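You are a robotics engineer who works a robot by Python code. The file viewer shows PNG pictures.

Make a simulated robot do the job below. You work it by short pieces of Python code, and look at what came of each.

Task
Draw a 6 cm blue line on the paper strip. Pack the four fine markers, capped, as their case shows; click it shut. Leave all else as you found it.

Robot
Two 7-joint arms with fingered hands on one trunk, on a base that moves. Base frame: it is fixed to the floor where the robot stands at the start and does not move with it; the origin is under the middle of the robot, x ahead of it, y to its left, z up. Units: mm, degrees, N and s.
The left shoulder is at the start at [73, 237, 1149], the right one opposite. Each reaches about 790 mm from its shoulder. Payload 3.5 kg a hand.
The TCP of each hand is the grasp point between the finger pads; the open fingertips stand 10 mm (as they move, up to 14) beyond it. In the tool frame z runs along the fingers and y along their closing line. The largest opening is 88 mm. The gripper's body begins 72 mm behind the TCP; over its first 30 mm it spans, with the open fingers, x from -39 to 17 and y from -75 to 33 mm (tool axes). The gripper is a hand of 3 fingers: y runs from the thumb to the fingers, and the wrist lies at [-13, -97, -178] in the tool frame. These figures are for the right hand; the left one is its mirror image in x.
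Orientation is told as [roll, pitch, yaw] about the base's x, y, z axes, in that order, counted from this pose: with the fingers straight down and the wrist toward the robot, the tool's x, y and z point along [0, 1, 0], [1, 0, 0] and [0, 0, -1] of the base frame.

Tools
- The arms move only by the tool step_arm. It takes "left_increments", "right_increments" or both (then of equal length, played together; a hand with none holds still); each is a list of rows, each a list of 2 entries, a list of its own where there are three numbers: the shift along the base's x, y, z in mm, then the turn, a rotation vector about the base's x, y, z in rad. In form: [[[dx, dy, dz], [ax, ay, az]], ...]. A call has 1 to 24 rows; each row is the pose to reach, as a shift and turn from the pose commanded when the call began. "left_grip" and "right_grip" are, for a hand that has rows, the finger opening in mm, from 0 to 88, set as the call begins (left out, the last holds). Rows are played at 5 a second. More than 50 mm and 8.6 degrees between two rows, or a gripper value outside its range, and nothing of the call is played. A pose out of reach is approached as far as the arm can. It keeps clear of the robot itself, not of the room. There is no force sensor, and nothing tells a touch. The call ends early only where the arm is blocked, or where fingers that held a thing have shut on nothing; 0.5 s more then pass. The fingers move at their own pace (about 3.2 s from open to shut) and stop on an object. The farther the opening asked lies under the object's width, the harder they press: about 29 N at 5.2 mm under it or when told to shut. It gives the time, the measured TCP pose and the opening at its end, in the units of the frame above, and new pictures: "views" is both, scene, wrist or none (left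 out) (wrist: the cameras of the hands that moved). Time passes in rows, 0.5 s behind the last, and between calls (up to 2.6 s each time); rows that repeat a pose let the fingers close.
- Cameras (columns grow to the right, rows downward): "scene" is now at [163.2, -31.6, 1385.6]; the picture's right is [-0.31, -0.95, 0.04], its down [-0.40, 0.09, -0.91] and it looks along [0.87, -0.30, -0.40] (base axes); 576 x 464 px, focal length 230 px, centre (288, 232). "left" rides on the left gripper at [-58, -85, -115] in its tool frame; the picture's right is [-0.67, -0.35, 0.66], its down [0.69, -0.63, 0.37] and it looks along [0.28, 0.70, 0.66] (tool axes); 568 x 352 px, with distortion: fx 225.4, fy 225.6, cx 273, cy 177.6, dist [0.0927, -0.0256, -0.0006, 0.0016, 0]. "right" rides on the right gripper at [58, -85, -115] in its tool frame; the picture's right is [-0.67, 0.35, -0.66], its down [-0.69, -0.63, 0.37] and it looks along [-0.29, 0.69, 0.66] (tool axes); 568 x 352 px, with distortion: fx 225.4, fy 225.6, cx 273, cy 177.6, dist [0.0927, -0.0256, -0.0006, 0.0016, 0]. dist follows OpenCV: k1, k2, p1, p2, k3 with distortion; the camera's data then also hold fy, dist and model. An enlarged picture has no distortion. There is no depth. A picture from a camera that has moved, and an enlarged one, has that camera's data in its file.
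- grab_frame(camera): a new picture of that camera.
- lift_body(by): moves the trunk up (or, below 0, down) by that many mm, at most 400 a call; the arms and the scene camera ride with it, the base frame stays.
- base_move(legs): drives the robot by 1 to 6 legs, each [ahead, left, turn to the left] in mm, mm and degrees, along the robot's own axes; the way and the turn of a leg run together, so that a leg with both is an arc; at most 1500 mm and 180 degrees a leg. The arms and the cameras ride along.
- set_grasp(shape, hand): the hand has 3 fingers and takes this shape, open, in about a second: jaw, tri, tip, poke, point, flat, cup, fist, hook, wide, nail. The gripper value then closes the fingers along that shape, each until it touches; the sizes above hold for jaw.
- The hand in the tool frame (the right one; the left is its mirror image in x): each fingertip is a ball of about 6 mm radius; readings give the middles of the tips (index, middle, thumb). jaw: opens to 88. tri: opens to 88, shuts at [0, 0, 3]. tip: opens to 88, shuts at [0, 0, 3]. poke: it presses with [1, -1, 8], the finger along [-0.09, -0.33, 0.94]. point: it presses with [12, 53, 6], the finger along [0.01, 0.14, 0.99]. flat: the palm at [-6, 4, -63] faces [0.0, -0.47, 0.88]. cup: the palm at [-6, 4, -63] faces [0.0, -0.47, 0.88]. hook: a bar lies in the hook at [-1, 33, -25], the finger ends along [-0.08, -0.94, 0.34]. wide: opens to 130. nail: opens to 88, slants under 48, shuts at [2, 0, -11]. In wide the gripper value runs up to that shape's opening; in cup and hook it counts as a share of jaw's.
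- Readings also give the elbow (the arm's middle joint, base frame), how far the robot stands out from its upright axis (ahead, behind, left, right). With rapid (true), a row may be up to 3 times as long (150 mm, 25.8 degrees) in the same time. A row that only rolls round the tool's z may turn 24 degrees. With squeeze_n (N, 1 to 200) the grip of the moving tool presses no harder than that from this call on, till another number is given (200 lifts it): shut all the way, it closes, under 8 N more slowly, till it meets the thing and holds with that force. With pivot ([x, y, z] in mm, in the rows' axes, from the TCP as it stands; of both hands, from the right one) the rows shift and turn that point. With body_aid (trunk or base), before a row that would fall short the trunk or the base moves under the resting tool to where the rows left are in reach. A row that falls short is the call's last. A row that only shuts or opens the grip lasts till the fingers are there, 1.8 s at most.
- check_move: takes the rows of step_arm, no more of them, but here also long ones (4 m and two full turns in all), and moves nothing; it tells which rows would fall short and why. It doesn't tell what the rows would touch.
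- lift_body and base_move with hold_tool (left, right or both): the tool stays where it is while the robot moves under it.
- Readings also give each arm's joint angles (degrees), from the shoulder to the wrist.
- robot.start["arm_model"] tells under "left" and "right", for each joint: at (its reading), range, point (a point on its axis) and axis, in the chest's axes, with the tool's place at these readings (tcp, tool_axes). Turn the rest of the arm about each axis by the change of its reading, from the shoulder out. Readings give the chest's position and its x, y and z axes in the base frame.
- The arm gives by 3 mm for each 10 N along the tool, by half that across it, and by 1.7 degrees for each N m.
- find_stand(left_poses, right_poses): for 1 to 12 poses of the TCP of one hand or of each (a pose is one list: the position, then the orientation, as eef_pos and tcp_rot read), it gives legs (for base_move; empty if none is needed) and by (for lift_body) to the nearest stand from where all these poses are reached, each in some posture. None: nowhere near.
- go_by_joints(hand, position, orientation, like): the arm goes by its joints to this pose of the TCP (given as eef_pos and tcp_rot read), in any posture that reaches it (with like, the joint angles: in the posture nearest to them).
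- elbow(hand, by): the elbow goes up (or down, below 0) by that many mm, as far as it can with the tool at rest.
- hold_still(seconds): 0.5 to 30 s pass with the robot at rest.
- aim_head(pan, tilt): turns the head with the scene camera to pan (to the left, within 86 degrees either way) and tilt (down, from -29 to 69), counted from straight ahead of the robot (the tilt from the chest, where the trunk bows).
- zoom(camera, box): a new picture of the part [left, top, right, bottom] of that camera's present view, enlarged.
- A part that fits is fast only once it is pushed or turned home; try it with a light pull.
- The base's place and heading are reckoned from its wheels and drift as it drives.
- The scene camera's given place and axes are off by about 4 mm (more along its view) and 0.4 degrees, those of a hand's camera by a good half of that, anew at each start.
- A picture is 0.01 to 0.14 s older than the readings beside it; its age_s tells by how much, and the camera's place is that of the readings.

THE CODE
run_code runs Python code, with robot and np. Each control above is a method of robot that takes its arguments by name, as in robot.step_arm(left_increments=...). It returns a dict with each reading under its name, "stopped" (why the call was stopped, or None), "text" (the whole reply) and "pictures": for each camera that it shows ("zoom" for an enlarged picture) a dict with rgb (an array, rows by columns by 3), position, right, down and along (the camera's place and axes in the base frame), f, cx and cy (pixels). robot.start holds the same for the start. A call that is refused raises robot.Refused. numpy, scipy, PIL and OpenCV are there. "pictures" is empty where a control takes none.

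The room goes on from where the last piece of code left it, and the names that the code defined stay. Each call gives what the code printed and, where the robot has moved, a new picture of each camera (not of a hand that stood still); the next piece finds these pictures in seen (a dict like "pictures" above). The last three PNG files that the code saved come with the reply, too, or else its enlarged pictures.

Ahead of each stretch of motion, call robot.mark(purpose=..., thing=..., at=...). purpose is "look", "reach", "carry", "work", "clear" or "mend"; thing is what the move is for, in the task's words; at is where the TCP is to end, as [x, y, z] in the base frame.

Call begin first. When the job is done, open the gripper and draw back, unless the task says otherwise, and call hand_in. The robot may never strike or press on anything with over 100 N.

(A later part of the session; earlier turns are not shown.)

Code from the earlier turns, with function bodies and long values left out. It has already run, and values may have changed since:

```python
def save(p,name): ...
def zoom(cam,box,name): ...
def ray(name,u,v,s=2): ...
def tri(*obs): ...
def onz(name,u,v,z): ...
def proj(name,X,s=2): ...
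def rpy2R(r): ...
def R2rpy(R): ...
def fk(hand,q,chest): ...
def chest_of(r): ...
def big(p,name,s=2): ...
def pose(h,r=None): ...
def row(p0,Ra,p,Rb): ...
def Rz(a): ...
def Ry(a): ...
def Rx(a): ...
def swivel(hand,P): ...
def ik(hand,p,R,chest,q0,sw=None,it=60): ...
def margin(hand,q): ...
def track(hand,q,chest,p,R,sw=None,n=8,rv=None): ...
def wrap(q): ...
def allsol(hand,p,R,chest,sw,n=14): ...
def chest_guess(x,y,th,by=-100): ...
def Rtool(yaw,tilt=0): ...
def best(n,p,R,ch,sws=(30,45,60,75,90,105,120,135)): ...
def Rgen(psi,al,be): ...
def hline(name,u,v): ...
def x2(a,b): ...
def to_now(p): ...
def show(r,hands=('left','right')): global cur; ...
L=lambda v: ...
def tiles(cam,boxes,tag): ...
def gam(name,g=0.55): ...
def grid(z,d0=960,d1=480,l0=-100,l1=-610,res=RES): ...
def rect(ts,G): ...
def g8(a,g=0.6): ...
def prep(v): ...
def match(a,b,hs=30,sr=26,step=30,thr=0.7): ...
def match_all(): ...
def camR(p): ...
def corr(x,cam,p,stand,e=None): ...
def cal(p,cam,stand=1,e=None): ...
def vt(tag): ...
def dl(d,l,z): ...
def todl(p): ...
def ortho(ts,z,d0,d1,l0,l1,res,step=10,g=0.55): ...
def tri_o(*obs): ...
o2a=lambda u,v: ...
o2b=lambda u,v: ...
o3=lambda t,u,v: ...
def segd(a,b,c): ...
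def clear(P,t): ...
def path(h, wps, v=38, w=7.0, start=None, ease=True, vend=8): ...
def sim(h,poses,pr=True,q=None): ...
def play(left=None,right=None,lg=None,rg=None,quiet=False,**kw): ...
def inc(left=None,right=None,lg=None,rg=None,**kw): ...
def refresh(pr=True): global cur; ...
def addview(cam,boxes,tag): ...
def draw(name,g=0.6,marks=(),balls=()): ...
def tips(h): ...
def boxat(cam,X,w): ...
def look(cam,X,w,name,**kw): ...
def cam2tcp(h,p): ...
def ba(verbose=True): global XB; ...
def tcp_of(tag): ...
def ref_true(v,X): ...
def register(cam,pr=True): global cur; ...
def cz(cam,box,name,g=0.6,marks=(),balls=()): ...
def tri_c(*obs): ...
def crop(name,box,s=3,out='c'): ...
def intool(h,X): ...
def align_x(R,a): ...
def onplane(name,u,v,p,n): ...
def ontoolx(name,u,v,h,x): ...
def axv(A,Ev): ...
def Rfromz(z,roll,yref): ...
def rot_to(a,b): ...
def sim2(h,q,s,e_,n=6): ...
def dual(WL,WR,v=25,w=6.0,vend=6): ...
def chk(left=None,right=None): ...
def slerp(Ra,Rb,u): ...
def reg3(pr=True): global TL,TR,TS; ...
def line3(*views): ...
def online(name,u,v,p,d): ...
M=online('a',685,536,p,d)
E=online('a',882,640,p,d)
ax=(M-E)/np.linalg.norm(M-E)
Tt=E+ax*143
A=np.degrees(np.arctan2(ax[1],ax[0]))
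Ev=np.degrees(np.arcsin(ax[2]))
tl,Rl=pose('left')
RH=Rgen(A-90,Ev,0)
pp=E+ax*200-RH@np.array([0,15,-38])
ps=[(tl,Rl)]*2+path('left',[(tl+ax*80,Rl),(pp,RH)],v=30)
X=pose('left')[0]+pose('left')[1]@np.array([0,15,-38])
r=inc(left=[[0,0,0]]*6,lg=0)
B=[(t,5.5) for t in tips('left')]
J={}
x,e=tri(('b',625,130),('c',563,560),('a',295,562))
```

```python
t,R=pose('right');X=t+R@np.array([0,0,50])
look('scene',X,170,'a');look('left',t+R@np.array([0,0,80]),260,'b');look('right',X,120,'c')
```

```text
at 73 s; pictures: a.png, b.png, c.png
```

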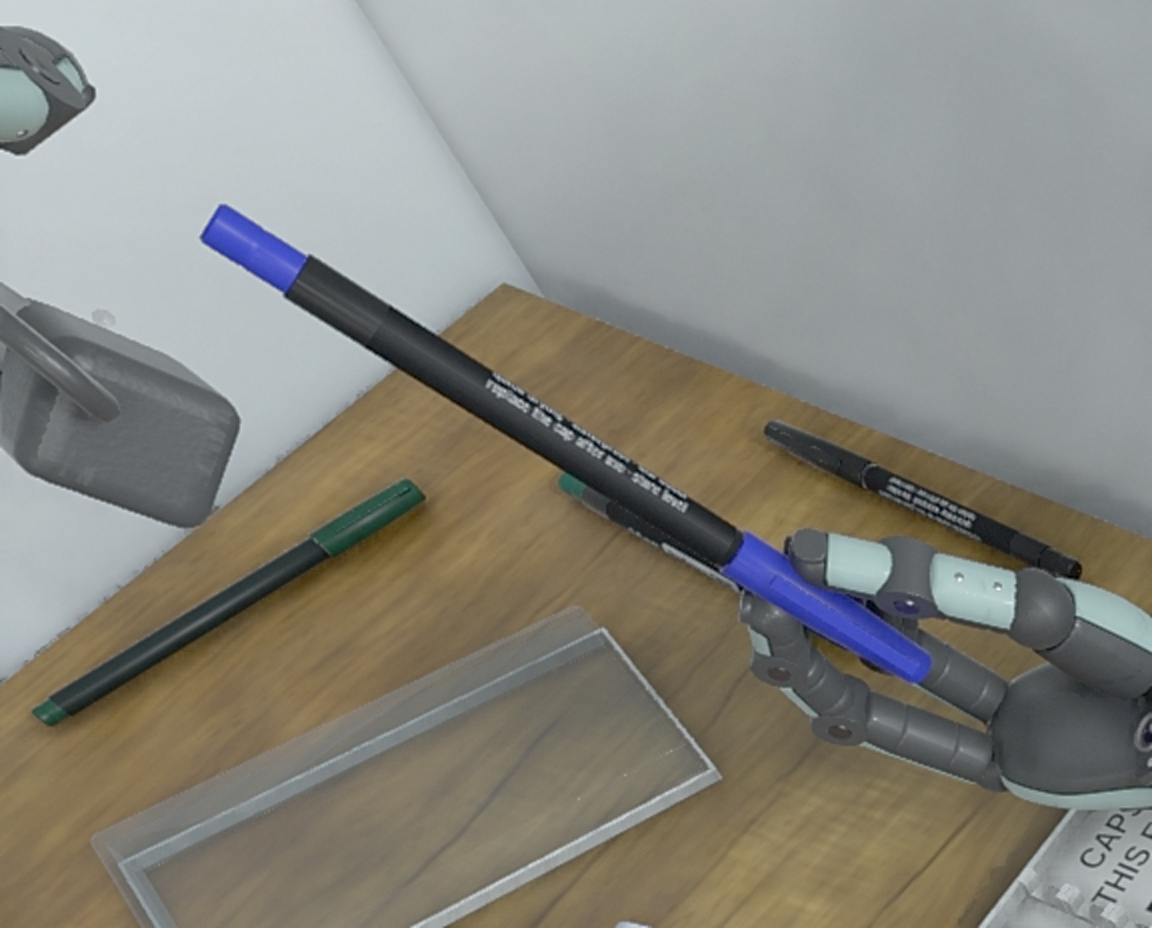

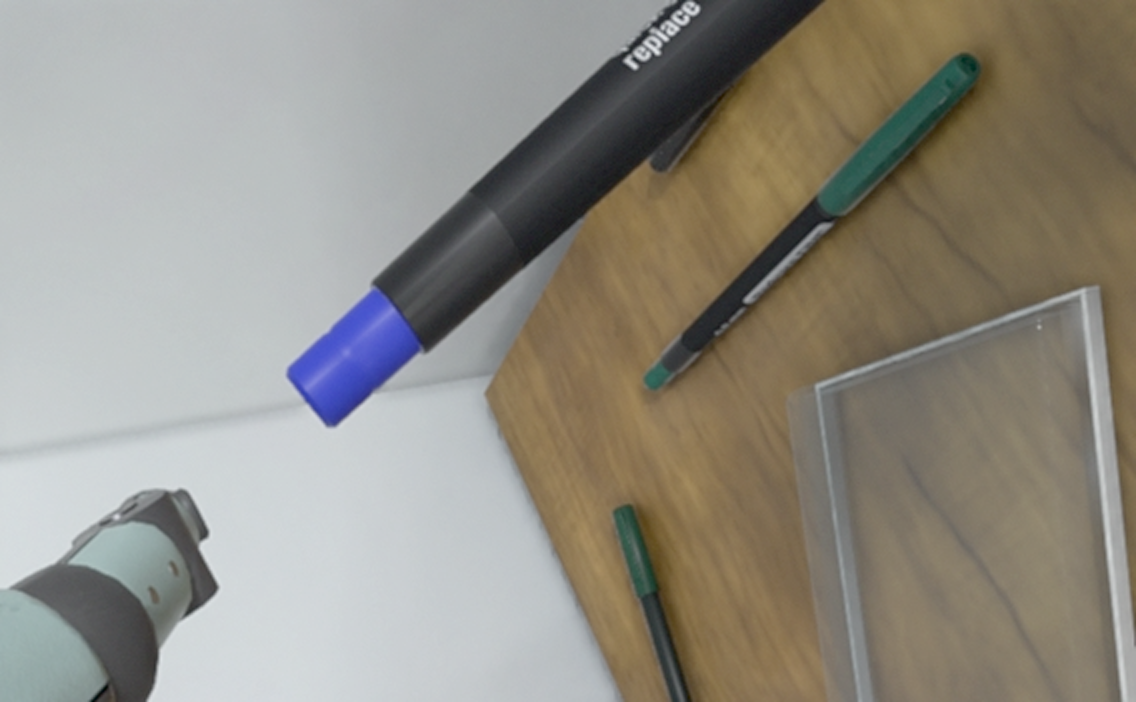

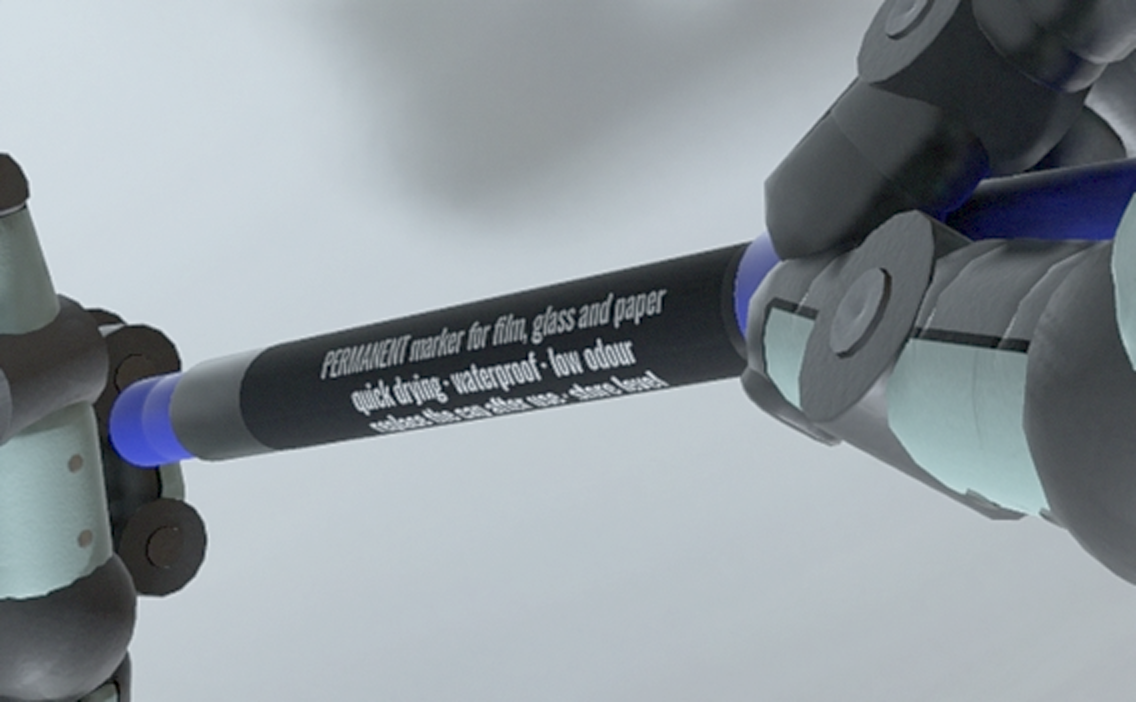

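```python
Tt,e=tri(('a',212,222),('b',309,400),('c',140,424));print(e,intool('left',Tt),intool('right',Tt))
p,d,e,s=line3(('a',(212,222),(734,551)),('b',(309,400),(680,70)),('c',(140,424),(745,309)));print(e,s)
M=online('a',734,551,p,d);E=online('a',923,668,p,d);ax=(M-E)/np.linalg.norm(M-E)
for s_ in (0,31,48,86,143):print(s_,intool('left',E+ax*s_),intool('right',E+ax*s_))
tl,Rl=pose('left');RH=rot_to(Rl[:,0],ax)@Rl
pH=E+ax*102-RH@np.array([0,6,-44.5])
ps=path('left',[(E+ax*185-RH@np.array([0,4,-40]),RH),(E+ax*125-RH@np.array([0,4,-40]),RH),(pH,RH)],v=11,vend=4)
robot.mark(purpose='reach',thing='barrel of the blue marker',at=L(pH))
r=play(left=ps,lg=60);show(r,['right']);reg3(False)
print(intool('left',E+ax*102),intool('left',Tt))
X=E+ax*80;B=[(t,5.5) for t in tips('left')]
look('scene',X,170,'a',marks=[E,M,Tt]);look('left',X,400,'b',marks=[M,E+ax*70,Tt]);look('right',X,140,'c',marks=[M,Tt])
```

```text
[0.3 0.3 0.5] [-59.9  20.3 -48.3] [ 12.   -1.3 112. ]
[-0.3  0.3  0.1] [1.4 1.  0. ]
0 [-200.7   11.5  -34. ] [-10.5   1.6 -27.9]
31 [-169.9   13.4  -37.1] [-5.7  1.   2.7]
48 [-153.    14.5  -38.8] [-3.   0.7 19.4]
86 [-115.3   16.8  -42.6] [ 3. -0. 57.]
143 [-58.7  20.2 -48.3] [ 12.   -1.1 113.2]
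t 75.8 stopped: None
  left [752.5, -92.1, 940.9] [52.3, 2.5, -39.4] w 27.1 q [135.2, 51.4, -110.9, 119.2, 104.5, -119.3, 105.4] elb [666.2, 110.4, 1204.8] l -163 sw 127 tips [[-5.1, 15.0, -21.6], [8.7, 16.2, -18.3], [-41.1, 40.3, -35.7]]
  chest [241.8, -9.0, 1035.6] [0.8225, -0.4892, -0.2901] base [191.7, 20.7, -30.8] [605.0, 264.0, 387.0, 309.0]
["left joints allow a turn about the tool's z of: [110.0, -60.0]"]
t 75.8 stopped: None
  right [708.8, -158.9, 913.2] [171.5, 39.0, 48.4] w 3.3 q [48.1, 9.4, -24.1, 84.4, 128.9, -54.2, 108.1] elb [313.5, -331.6, 782.3] l -429 sw 23 tips [[4.8, -2.1, -0.1], [-8.4, 8.0, 3.9], [0.3, -9.1, 2.1]]
  chest [241.8, -9.0, 1035.6] [0.8225, -0.4892, -0.2901] base [191.7, 20.7, -30.8] [605.0, 264.0, 387.0, 309.0]
["left joints allow a turn about the tool's z of: [110.0, -60.0]"]
[  1.4   5.9 -44.2] [ 41.2   6.1 -44.3]
at 76 s; pictures: scene, left, a.png, b.png, c.png
```

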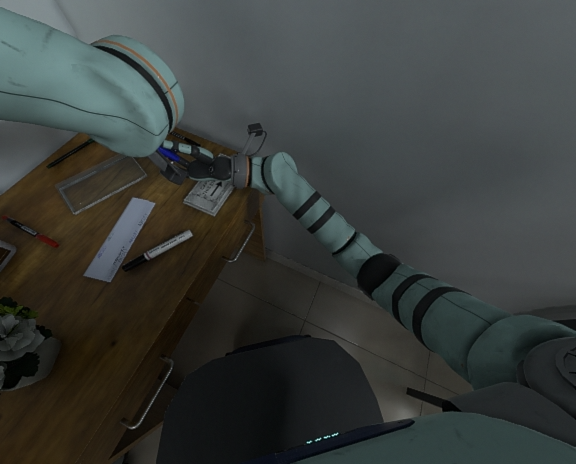

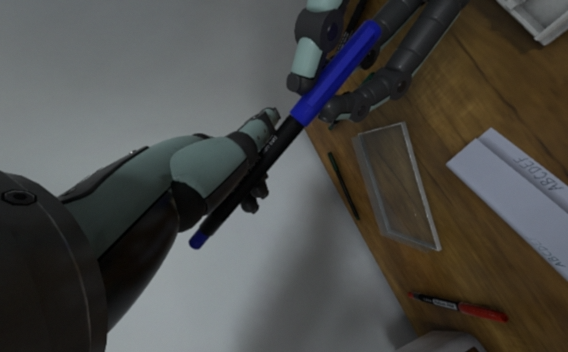

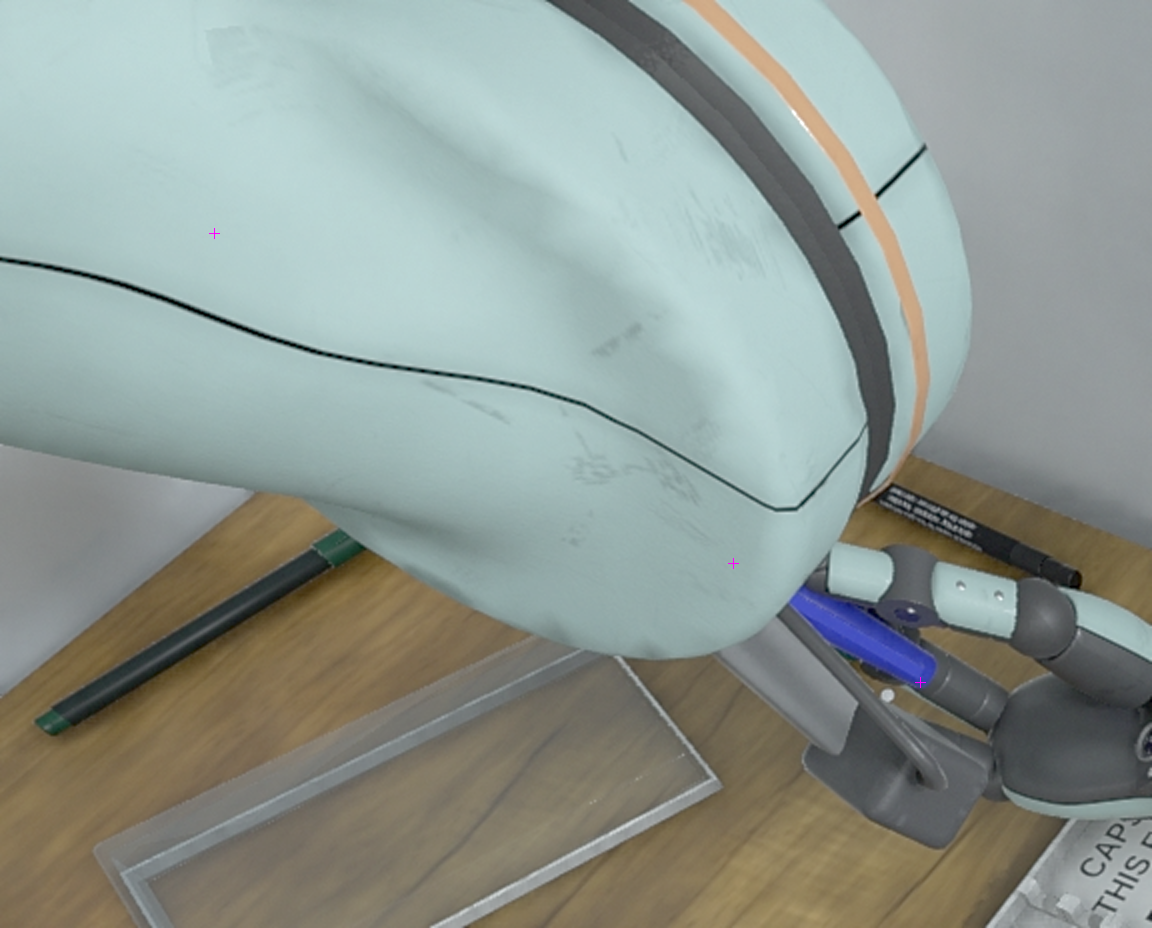

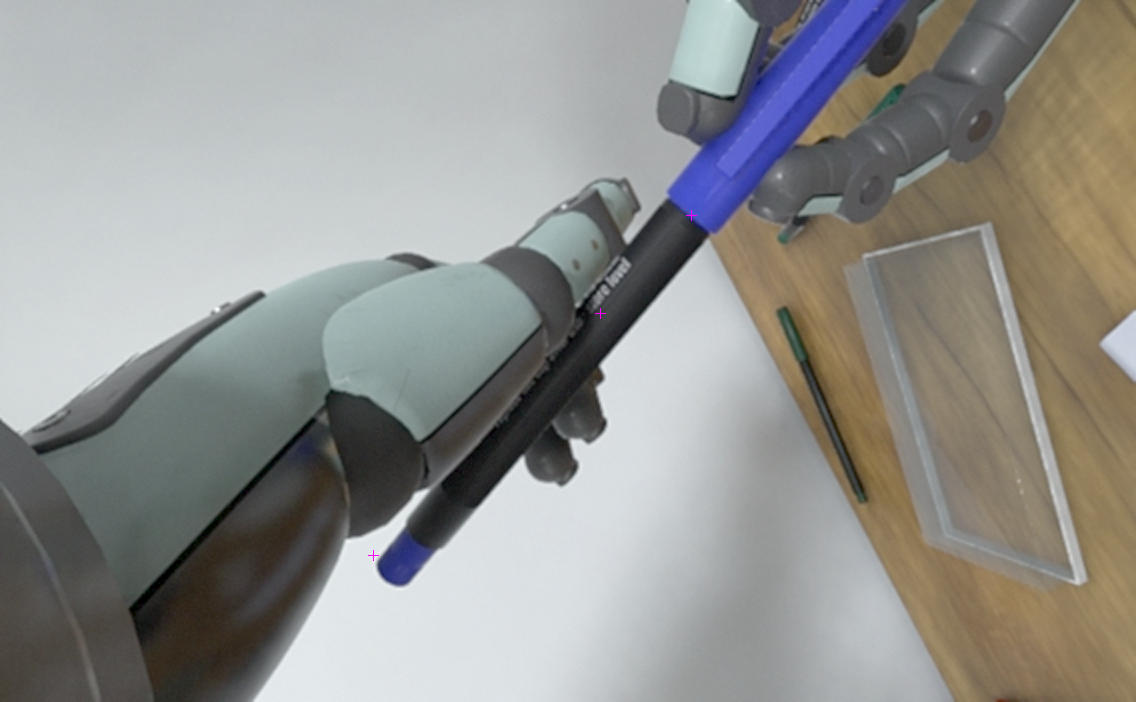

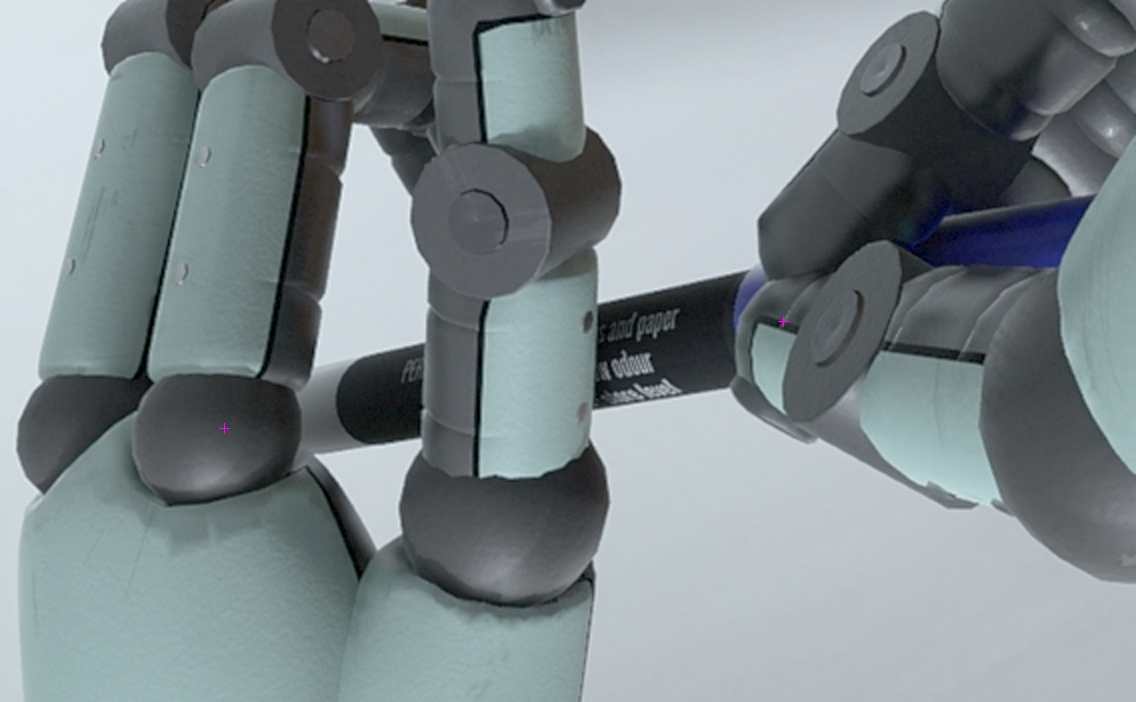

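```python
p,d,e,s=line3(('b',(395,570),(690,215)),('c',(350,404),(742,328)));print(e,s)
M=online('b',690,215,p,d);Tt=online('b',393,573,p,d);ax=(Tt-M)/np.linalg.norm(Tt-M);E=M-ax*48
for s_ in (0,31,48,70,95,110,143):print(s_,intool('left',E+ax*s_),intool('right',E+ax*s_))
for n,b,c in [('IP',(565,205),(478,221)),('dot',(596,246),(588,322)),('dot',(577,266),(583,415)),('MCP',(527,293),(504,505))]:
    x,e=tri(('b',*b),('c',*c));print(n,intool('left',x),e)
look('left',E+ax*75,130,'d')
```

```text
[-0. -0.] [1. 1.]
0 [-101.7    7.9  -46.7] [ -8.7  -0.3 -29.2]
31 [-70.8   6.8 -45.3] [-5.   0.4  1.6]
48 [-53.8   6.2 -44.5] [-2.9  0.8 18.5]
70 [-31.8   5.4 -43.5] [-0.3  1.3 40.3]
95 [ -6.9   4.5 -42.3] [ 2.7  1.8 65.1]
110 [  8.1   3.9 -41.6] [ 4.5  2.1 80. ]
143 [ 41.    2.7 -40.1] [  8.5   2.8 112.8]
IP [-38.2  28.8 -50.9] [0. 0.]
dot [-38.3  14.2 -49.2] [0.1 0.1]
dot [-34.9   7.5 -53.9] [0.1 0.1]
MCP [-26.8   4.4 -60.3] [0.8 0.8]
at 76 s; pictures: d.png
```

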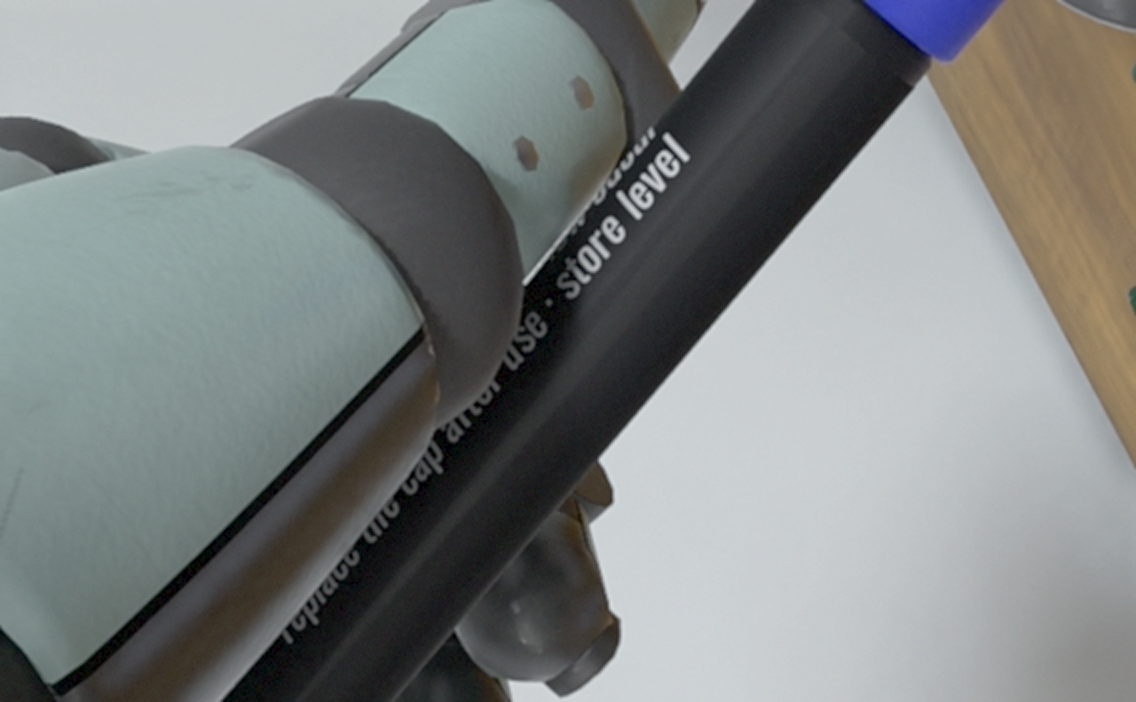

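```python
d=pose('left')[1]@np.array([0,-2.5,0.3])
r=inc(left=[d]*11,lg=0);show(r,['right']);reg3(False)
look('scene',X,170,'a',marks=[E,M,Tt]);look('left',X,400,'b',marks=[M,E+ax*70,Tt]);look('right',X,140,'c',marks=[M,Tt])
```

```text
t 78.4 stopped: None
  left [750.9, -90.7, 940.4] [52.1, 2.5, -39.5] w 0.0 q [135.4, 51.5, -111.1, 119.7, 104.7, -119.4, 105.9] elb [666.2, 110.4, 1204.8] l -163 sw 127 tips [[-7.1, 2.2, -48.8], [7.7, -0.5, -54.2], [-41.1, 40.3, -35.7]]
  chest [241.8, -9.0, 1035.6] [0.8225, -0.4892, -0.2902] base [191.7, 20.7, -30.8] [605.0, 264.0, 387.0, 309.0]
["left joints allow a turn about the tool's z of: [110.0, -60.0]"]
t 78.4 stopped: None
  right [708.7, -158.7, 913.4] [171.6, 39.0, 48.3] w 3.6 q [48.1, 9.4, -24.1, 84.5, 128.9, -54.2, 108.1] elb [313.5, -331.6, 782.3] l -429 sw 23 tips [[5.5, -1.7, 0.1], [-8.9, 7.6, 3.3], [1.0, -8.7, 2.0]]
  chest [241.8, -9.0, 1035.6] [0.8225, -0.4892, -0.2902] base [191.7, 20.7, -30.8] [605.0, 264.0, 387.0, 309.0]
["left joints allow a turn about the tool's z of: [110.0, -60.0]"]
at 78 s; pictures: scene, left, a.png, b.png, c.png
```

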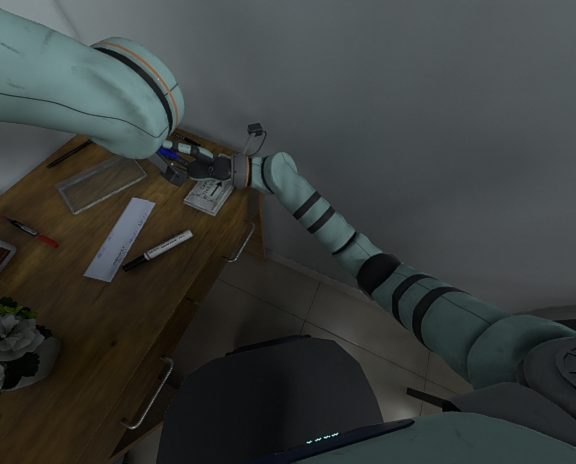

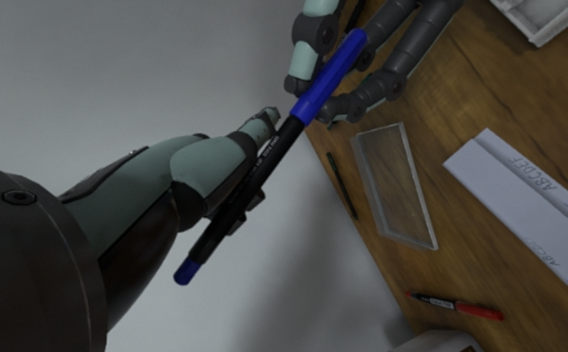

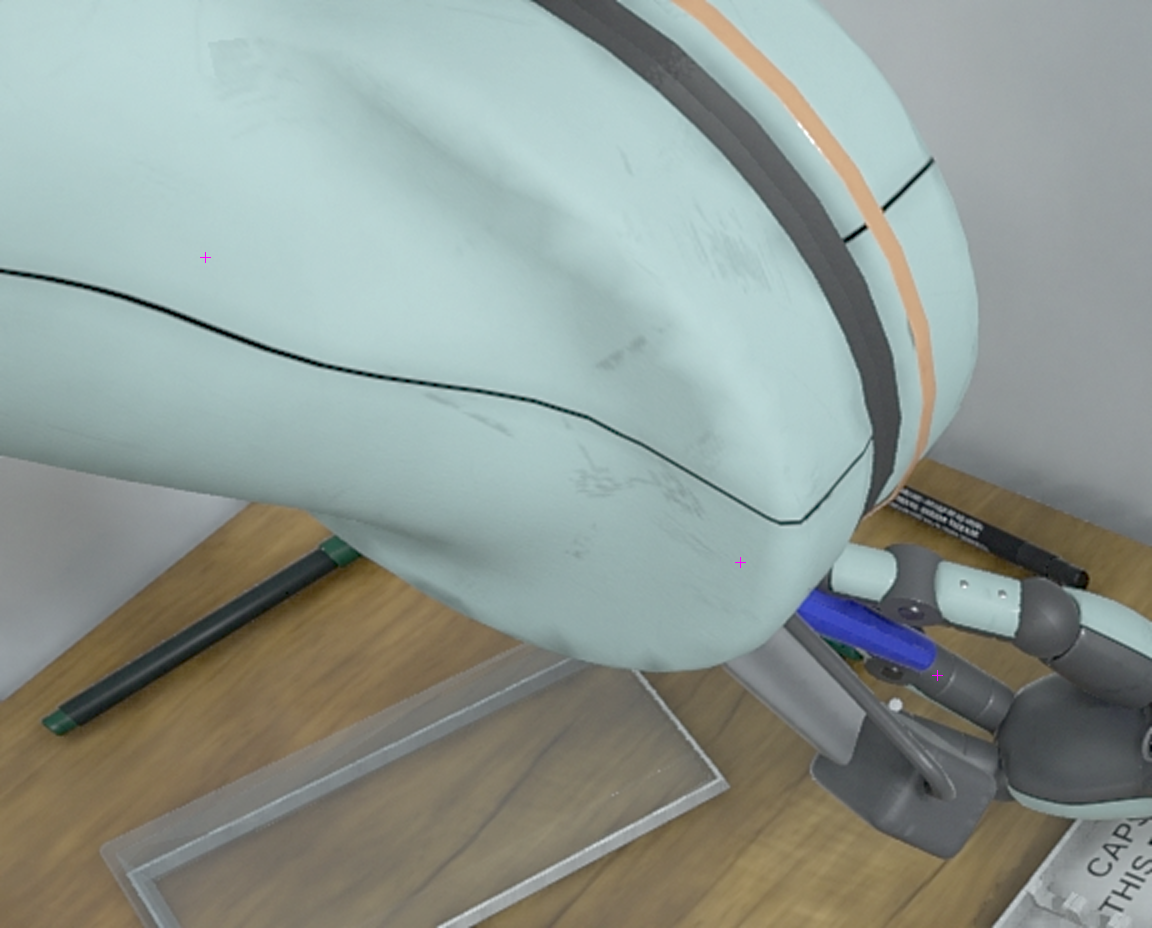

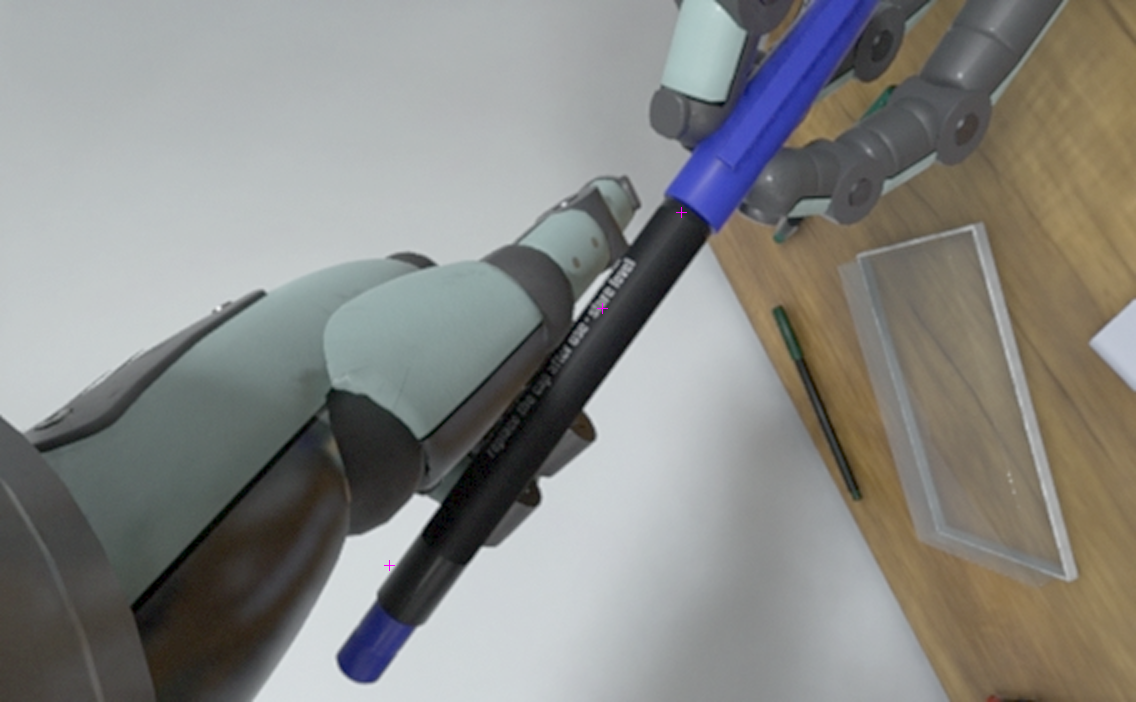

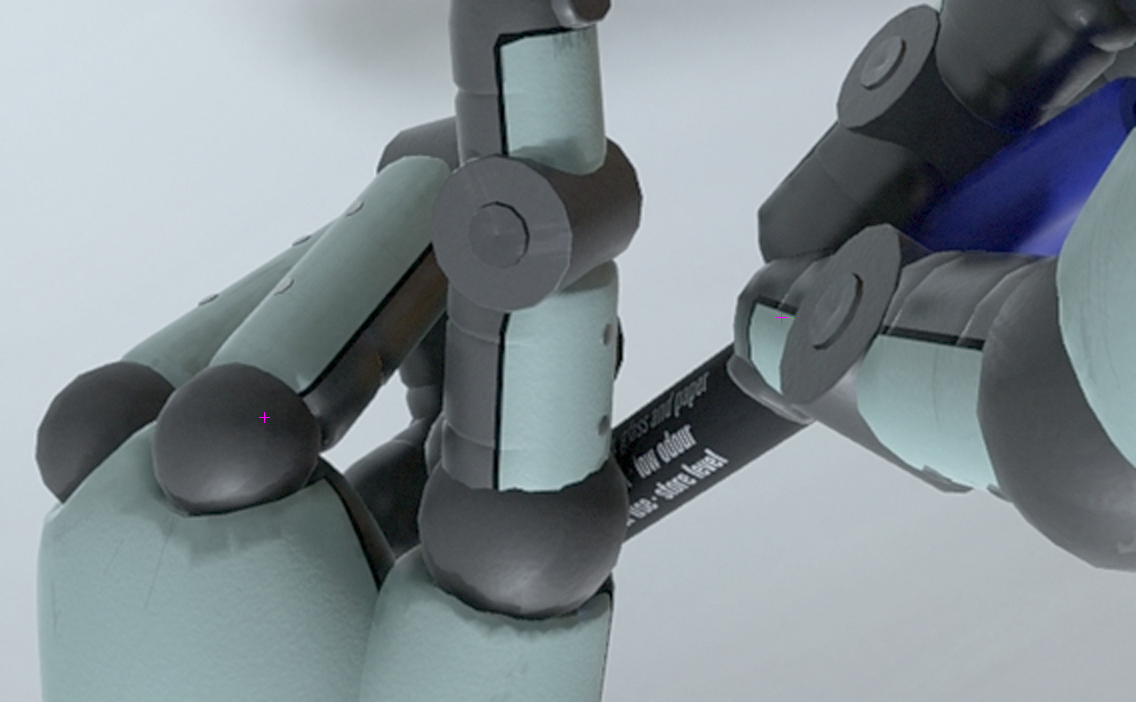

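```python
t,R=pose('right');Gp=t+R@np.array([-5.2,0.7,2.]);ax=R@np.array([14.2,-0.7,111]);ax/=np.linalg.norm(ax);E=Gp-ax*31;M=E+ax*48;Tt=E+ax*143
tl,Rl=pose('left');b=np.array([34,2.0,-3.0]);b/=np.linalg.norm(b)
RH=rot_to(Rl@b,ax)@Rl;pH=E+ax*103-RH@np.array([0,21,-39])
robot.mark(purpose='mend',thing='barrel of the blue marker',at=L(pH))
r=play(left=[(tl,Rl)]*7+path('left',[(pH,RH)],v=6,w=3,vend=3),lg=55);show(r,['right']);reg3(False)
print(intool('left',E+ax*103),intool('left',E+ax*69))
look('left',X,400,'b',marks=[M,E+ax*70,Tt]);look('right',X,140,'c',marks=[M,E+ax*103,Tt],balls=[(t,5.5) for t in tips('left')[:2]])
```

```text
t 81.9 stopped: None
  left [736.0, -85.7, 941.4] [46.3, -1.2, -36.5] w 24.8 q [137.4, 53.2, -111.3, 123.2, 105.8, -118.0, 113.6] elb [661.5, 118.8, 1212.1] l -154 sw 127 tips [[-5.3, 13.1, -23.3], [7.5, 13.8, -19.6], [-41.1, 40.3, -35.7]]
  chest [241.8, -8.9, 1035.6] [0.8225, -0.4892, -0.2901] base [191.7, 20.7, -30.8] [605.0, 264.0, 394.0, 309.0]
["left joints allow a turn about the tool's z of: [120.0, -60.0]"]
t 81.9 stopped: None
  right [708.9, -158.7, 913.4] [171.6, 39.0, 48.3] w 2.6 q [48.1, 9.4, -24.1, 84.4, 128.8, -54.1, 108.1] elb [313.5, -331.6, 782.3] l -429 sw 23 tips [[5.4, -2.7, 0.1], [-10.3, 7.8, 3.7], [-0.8, -6.8, 1.4]]
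  chest [241.8, -8.9, 1035.6] [0.8225, -0.4892, -0.2901] base [191.7, 20.7, -30.8] [605.0, 264.0, 394.0, 309.0]
["left joints allow a turn about the tool's z of: [120.0, -60.0]"]
[ -0.7  20.2 -39.6] [-34.5  18.4 -36.6]
at 82 s; pictures: scene, left, b.png, c.png
```

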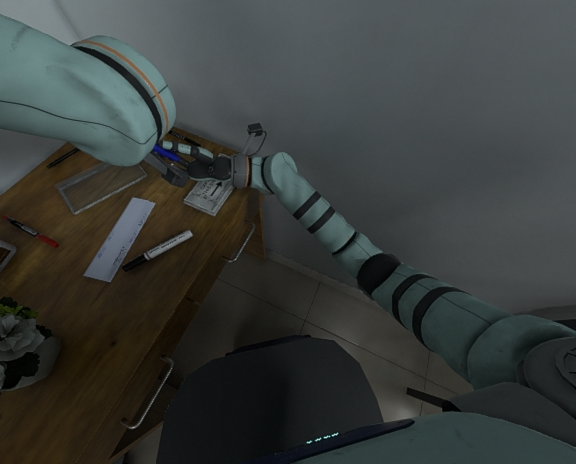

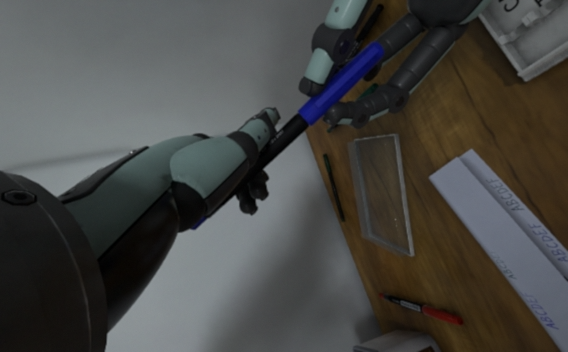

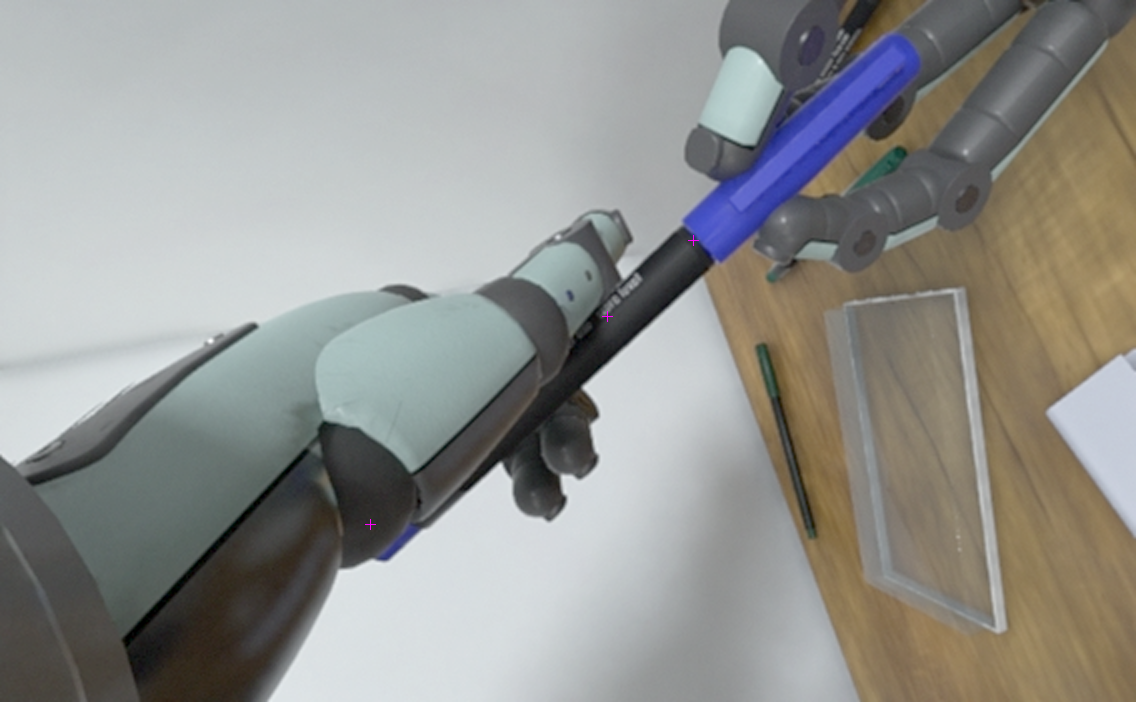

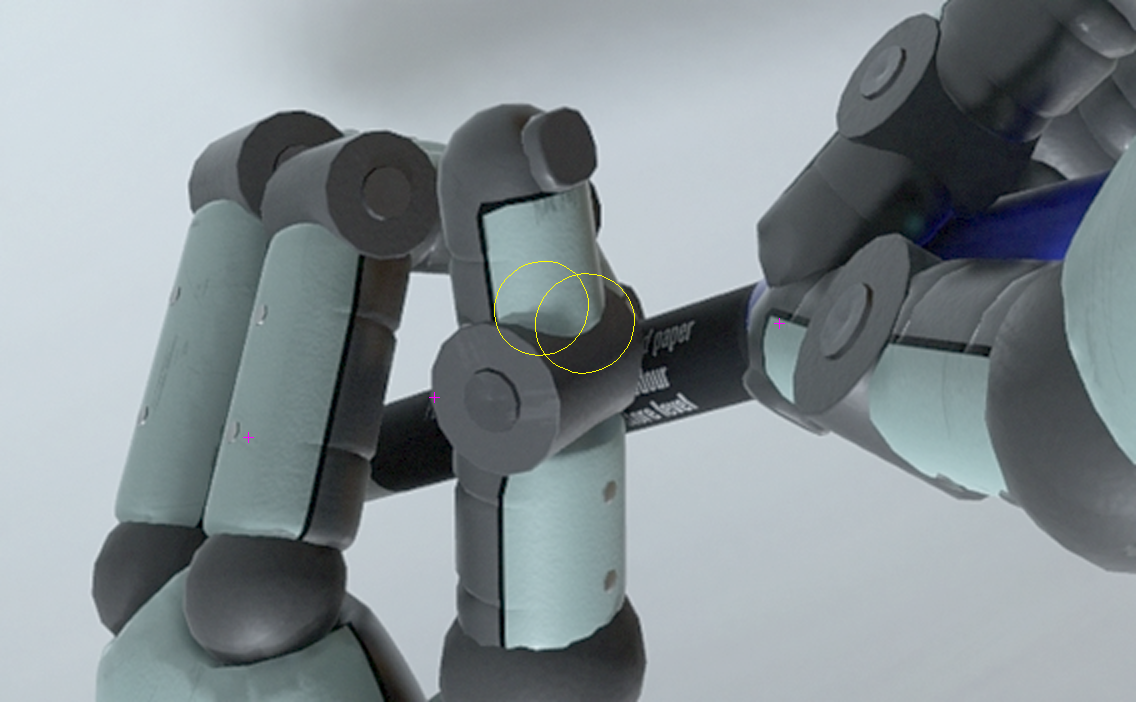

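```python
p,d,e,s=line3(('b',(905,50),(700,242)),('c',(400,443),(750,343)))
M=online('b',700,242,p,d);E=online('b',905,50,p,d);ax=(M-E)/np.linalg.norm(M-E);E=M-ax*48
for s_ in (0,31,48,70,95,110,143):print(s_,intool('left',E+ax*s_),intool('right',E+ax*s_))
print('PIP',ontoolx('c',387,193,'left',-14))
```

```text
0 [-104.    16.3  -30.2] [ -7.8   1.5 -29.7]
31 [-73.1  16.1 -33. ] [-5.7  1.1  1.2]
48 [-56.2  16.  -34.5] [-4.6  0.9 18.2]
70 [-34.3  15.8 -36.4] [-3.1  0.6 40.1]
95 [ -9.4  15.7 -38.7] [-1.4  0.3 65.1]
110 [  5.6  15.6 -40. ] [-0.4  0.2 80. ]
143 [ 38.4  15.3 -42.9] [  1.9  -0.2 113. ]
PIP [-14.   42.3 -33.2]
at 82 s; pictures: none, as the robot has not moved
```

```python
d=pose('left')[1]@np.array([0,-6.5,-1.0])
r=inc(left=[d*.6]+[d]*10,lg=0);show(r,['right']);reg3(False)
look('scene',X,170,'a',marks=[E,M]);look('left',M,400,'b',marks=[M,E]);look('right',X,140,'c',marks=[M,E+ax*103],balls=[(t,5.5) for t in tips('left')[:2]])
```

```text
t 84.6 stopped: None
  left [728.4, -83.0, 942.9] [46.3, -1.3, -36.3] w 0.0 q [138.4, 53.0, -111.6, 124.4, 106.9, -118.4, 115.0] elb [658.8, 119.0, 1219.7] l -152 sw 128 tips [[-5.9, 0.4, -51.6], [8.6, -0.9, -55.1], [-41.1, 41.3, -36.4]]
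  chest [241.7, -9.0, 1035.6] [0.8225, -0.4892, -0.2901] base [191.7, 20.7, -30.8] [605.0, 264.0, 392.0, 309.0]
["left joints allow a turn about the tool's z of: [120.0, -60.0]"]
t 84.6 stopped: None
  right [709.7, -157.8, 914.0] [171.5, 38.9, 48.5] w 3.2 q [48.2, 9.3, -24.1, 84.5, 128.8, -54.1, 108.1] elb [313.5, -331.6, 782.3] l -429 sw 23 tips [[4.4, -2.7, 0.2], [-10.1, 8.8, 4.0], [-1.6, -8.0, 2.1]]
  chest [241.7, -9.0, 1035.6] [0.8225, -0.4892, -0.2901] base [191.7, 20.7, -30.8] [605.0, 264.0, 392.0, 309.0]
["left joints allow a turn about the tool's z of: [120.0, -60.0]"]
at 85 s; pictures: scene, left, a.png, b.png, c.png
```

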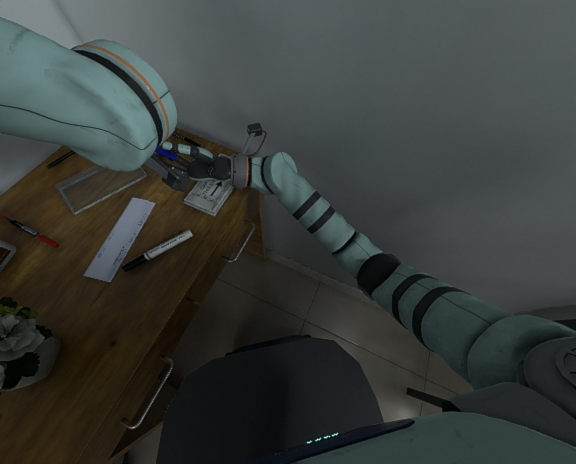

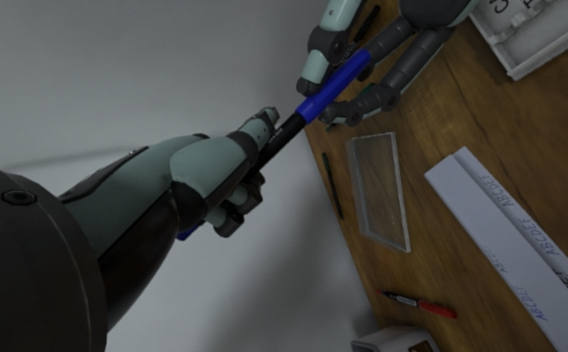

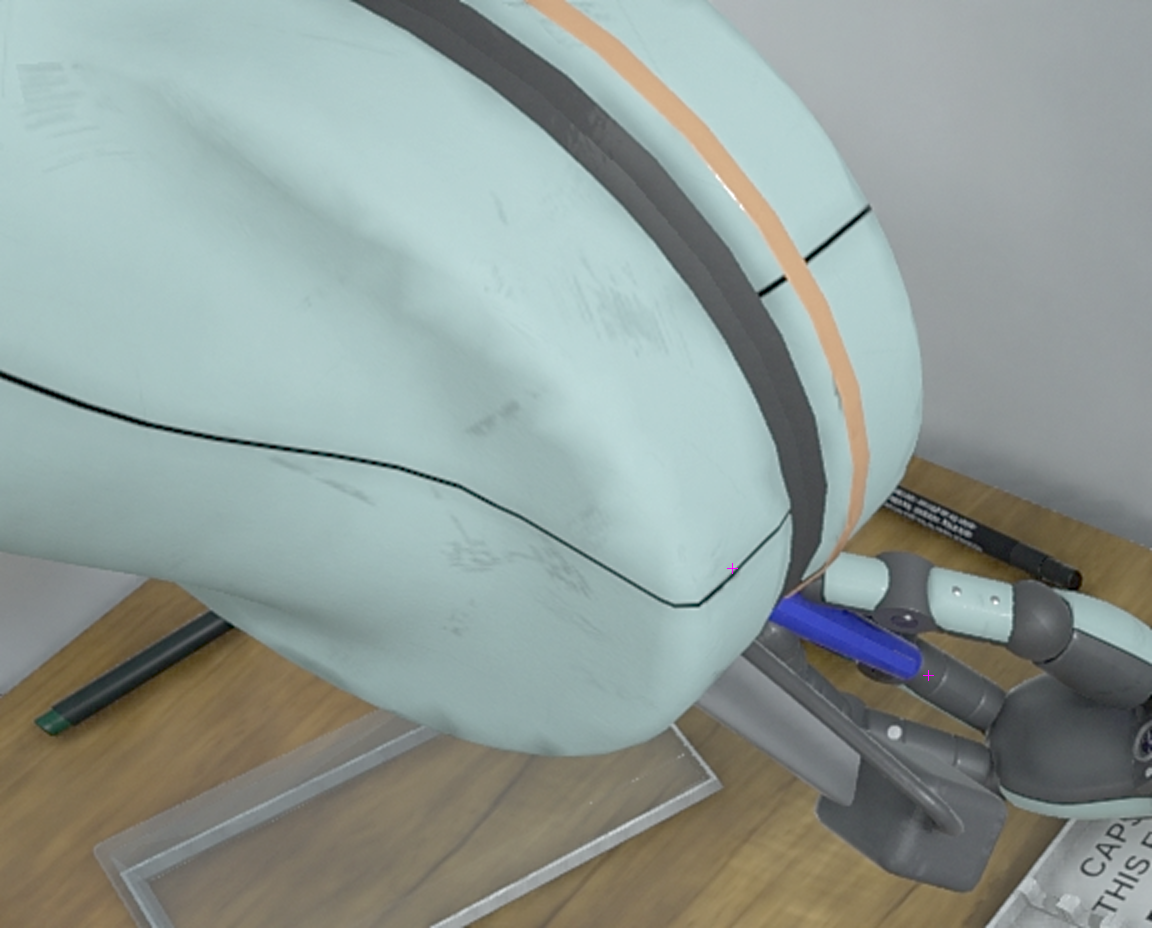

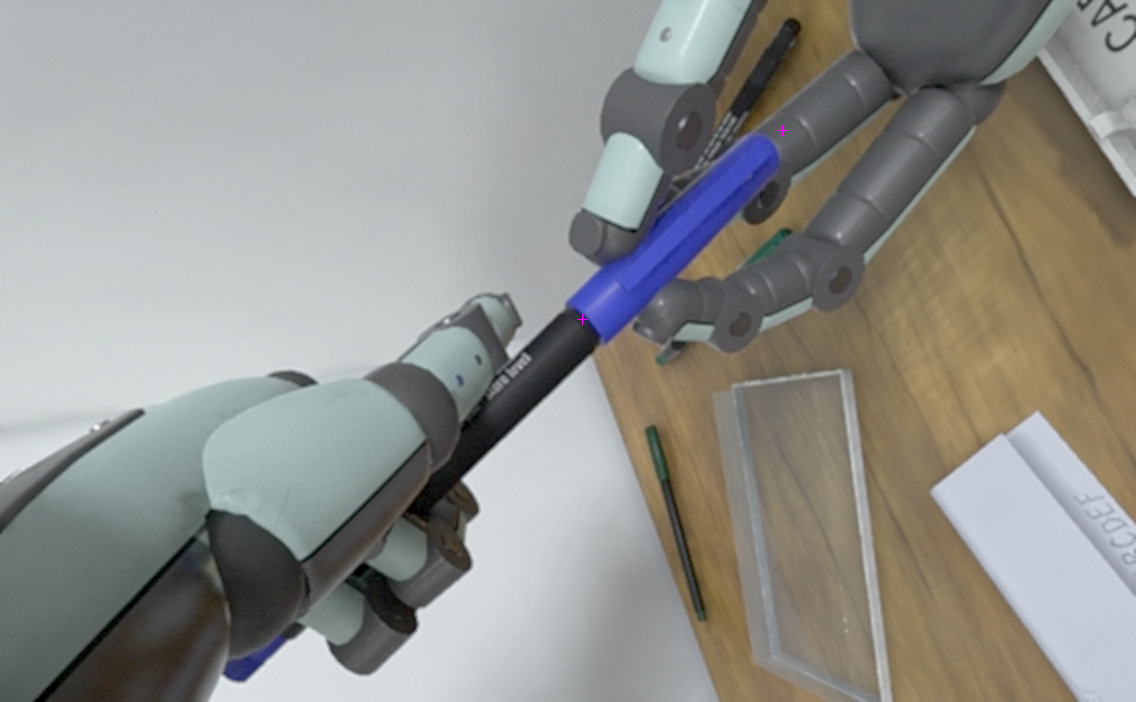

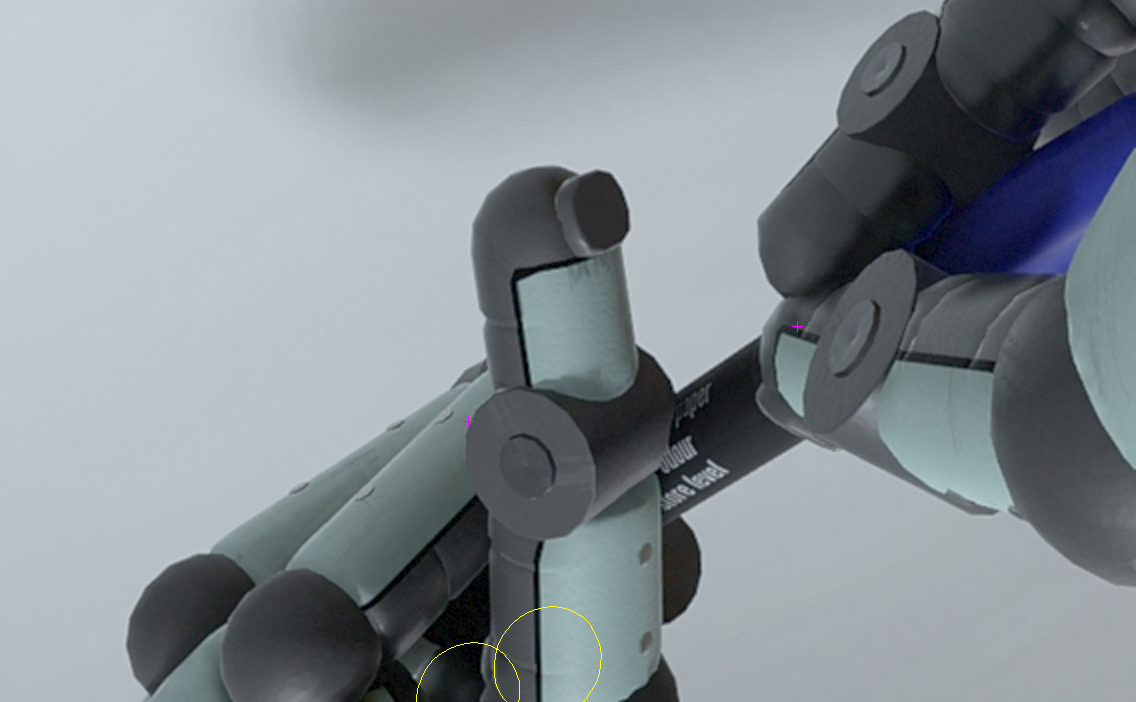

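```python
p,d,e,s=line3(('b',(765,150),(585,325)),('c',(690,445),(770,395)),('a',(800,615),(912,663)));print(e,s)
M=online('b',585,325,p,d);E=online('b',765,150,p,d);ax=(M-E)/np.linalg.norm(M-E);E=M-ax*48
for s_ in (0,31,48,70,95,110,143):print(s_,intool('left',E+ax*s_),intool('right',E+ax*s_))
print(proj('b',E+ax*143))
tl=pose('left')[0].copy();tr=pose('right')[0].copy()
look('left',M,200,'b0')
robot.mark(purpose='work',thing='cap of the blue marker',at=L(tl+ax*55))
r=inc(left=[ax*s for s in (0,0,0,2,6,10,12)],right=[[0,0,0]]*7,squeeze_n=200);reg3(False)
print((pose('left')[0]-tl)@ax,(pose('right')[0]-tr)@ax)
look('left',M,200,'b',marks=[M,E]);look('right',X,140,'c',marks=[M])
```

```text
[-2.3  0.5 -2.4] [1.5 0.9 0. ]
0 [-101.8   27.1  -24.6] [ -3.2   5.4 -29. ]
31 [-71.9  21.3 -30.1] [-6.7  1.9  1.6]
48 [-55.5  18.1 -33.1] [-8.5 -0.  18.4]
70 [-34.2  13.9 -37.1] [-10.9  -2.5  40.1]
95 [-10.1   9.2 -41.5] [-13.7  -5.4  64.8]
110 [  4.4   6.4 -44.2] [-15.3  -7.1  79.6]
143 [ 36.3   0.2 -50. ] [-19.  -10.8 112.2]
[244.7 679.9]
t 86.2 stopped: stopped in row 7 (right hand): the held thing left the tool; the commanded pose is now the measured one
  left [729.8, -75.4, 952.0] [46.3, -1.3, -36.4] w 0.0 q [139.5, 55.2, -111.5, 125.7, 107.4, -118.6, 113.7] elb [654.5, 128.1, 1220.9] l -142 sw 127 tips [[-6.4, -0.1, -55.1], [9.6, -2.6, -57.1], [-33.5, 44.0, -36.8]]
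  right [709.6, -158.2, 913.6] [171.5, 38.8, 48.4] w 0.0 q [48.1, 9.4, -24.1, 84.4, 128.8, -54.1, 108.1] elb [313.5, -331.6, 782.3] l -429 sw 23 tips [[6.6, -5.8, 0.7], [-10.2, 1.9, 3.3], [-1.6, 4.1, -1.3]]
  chest [241.7, -8.8, 1035.6] [0.8225, -0.4893, -0.29] base [191.7, 20.7, -30.8] [605.0, 264.0, 403.0, 309.0]
["left joints allow a turn about the tool's z of: [120.0, -60.0]", "right joints allow a turn about the tool's z of: [60.0, -40.0]", 'stopped in row 7 (right hand): the held thing left the tool; the commanded pose is now the measured one']
11.778714020556924 -0.5532120234280345
at 86 s; pictures: scene, right, left, b0.png, b.png, c.png
```

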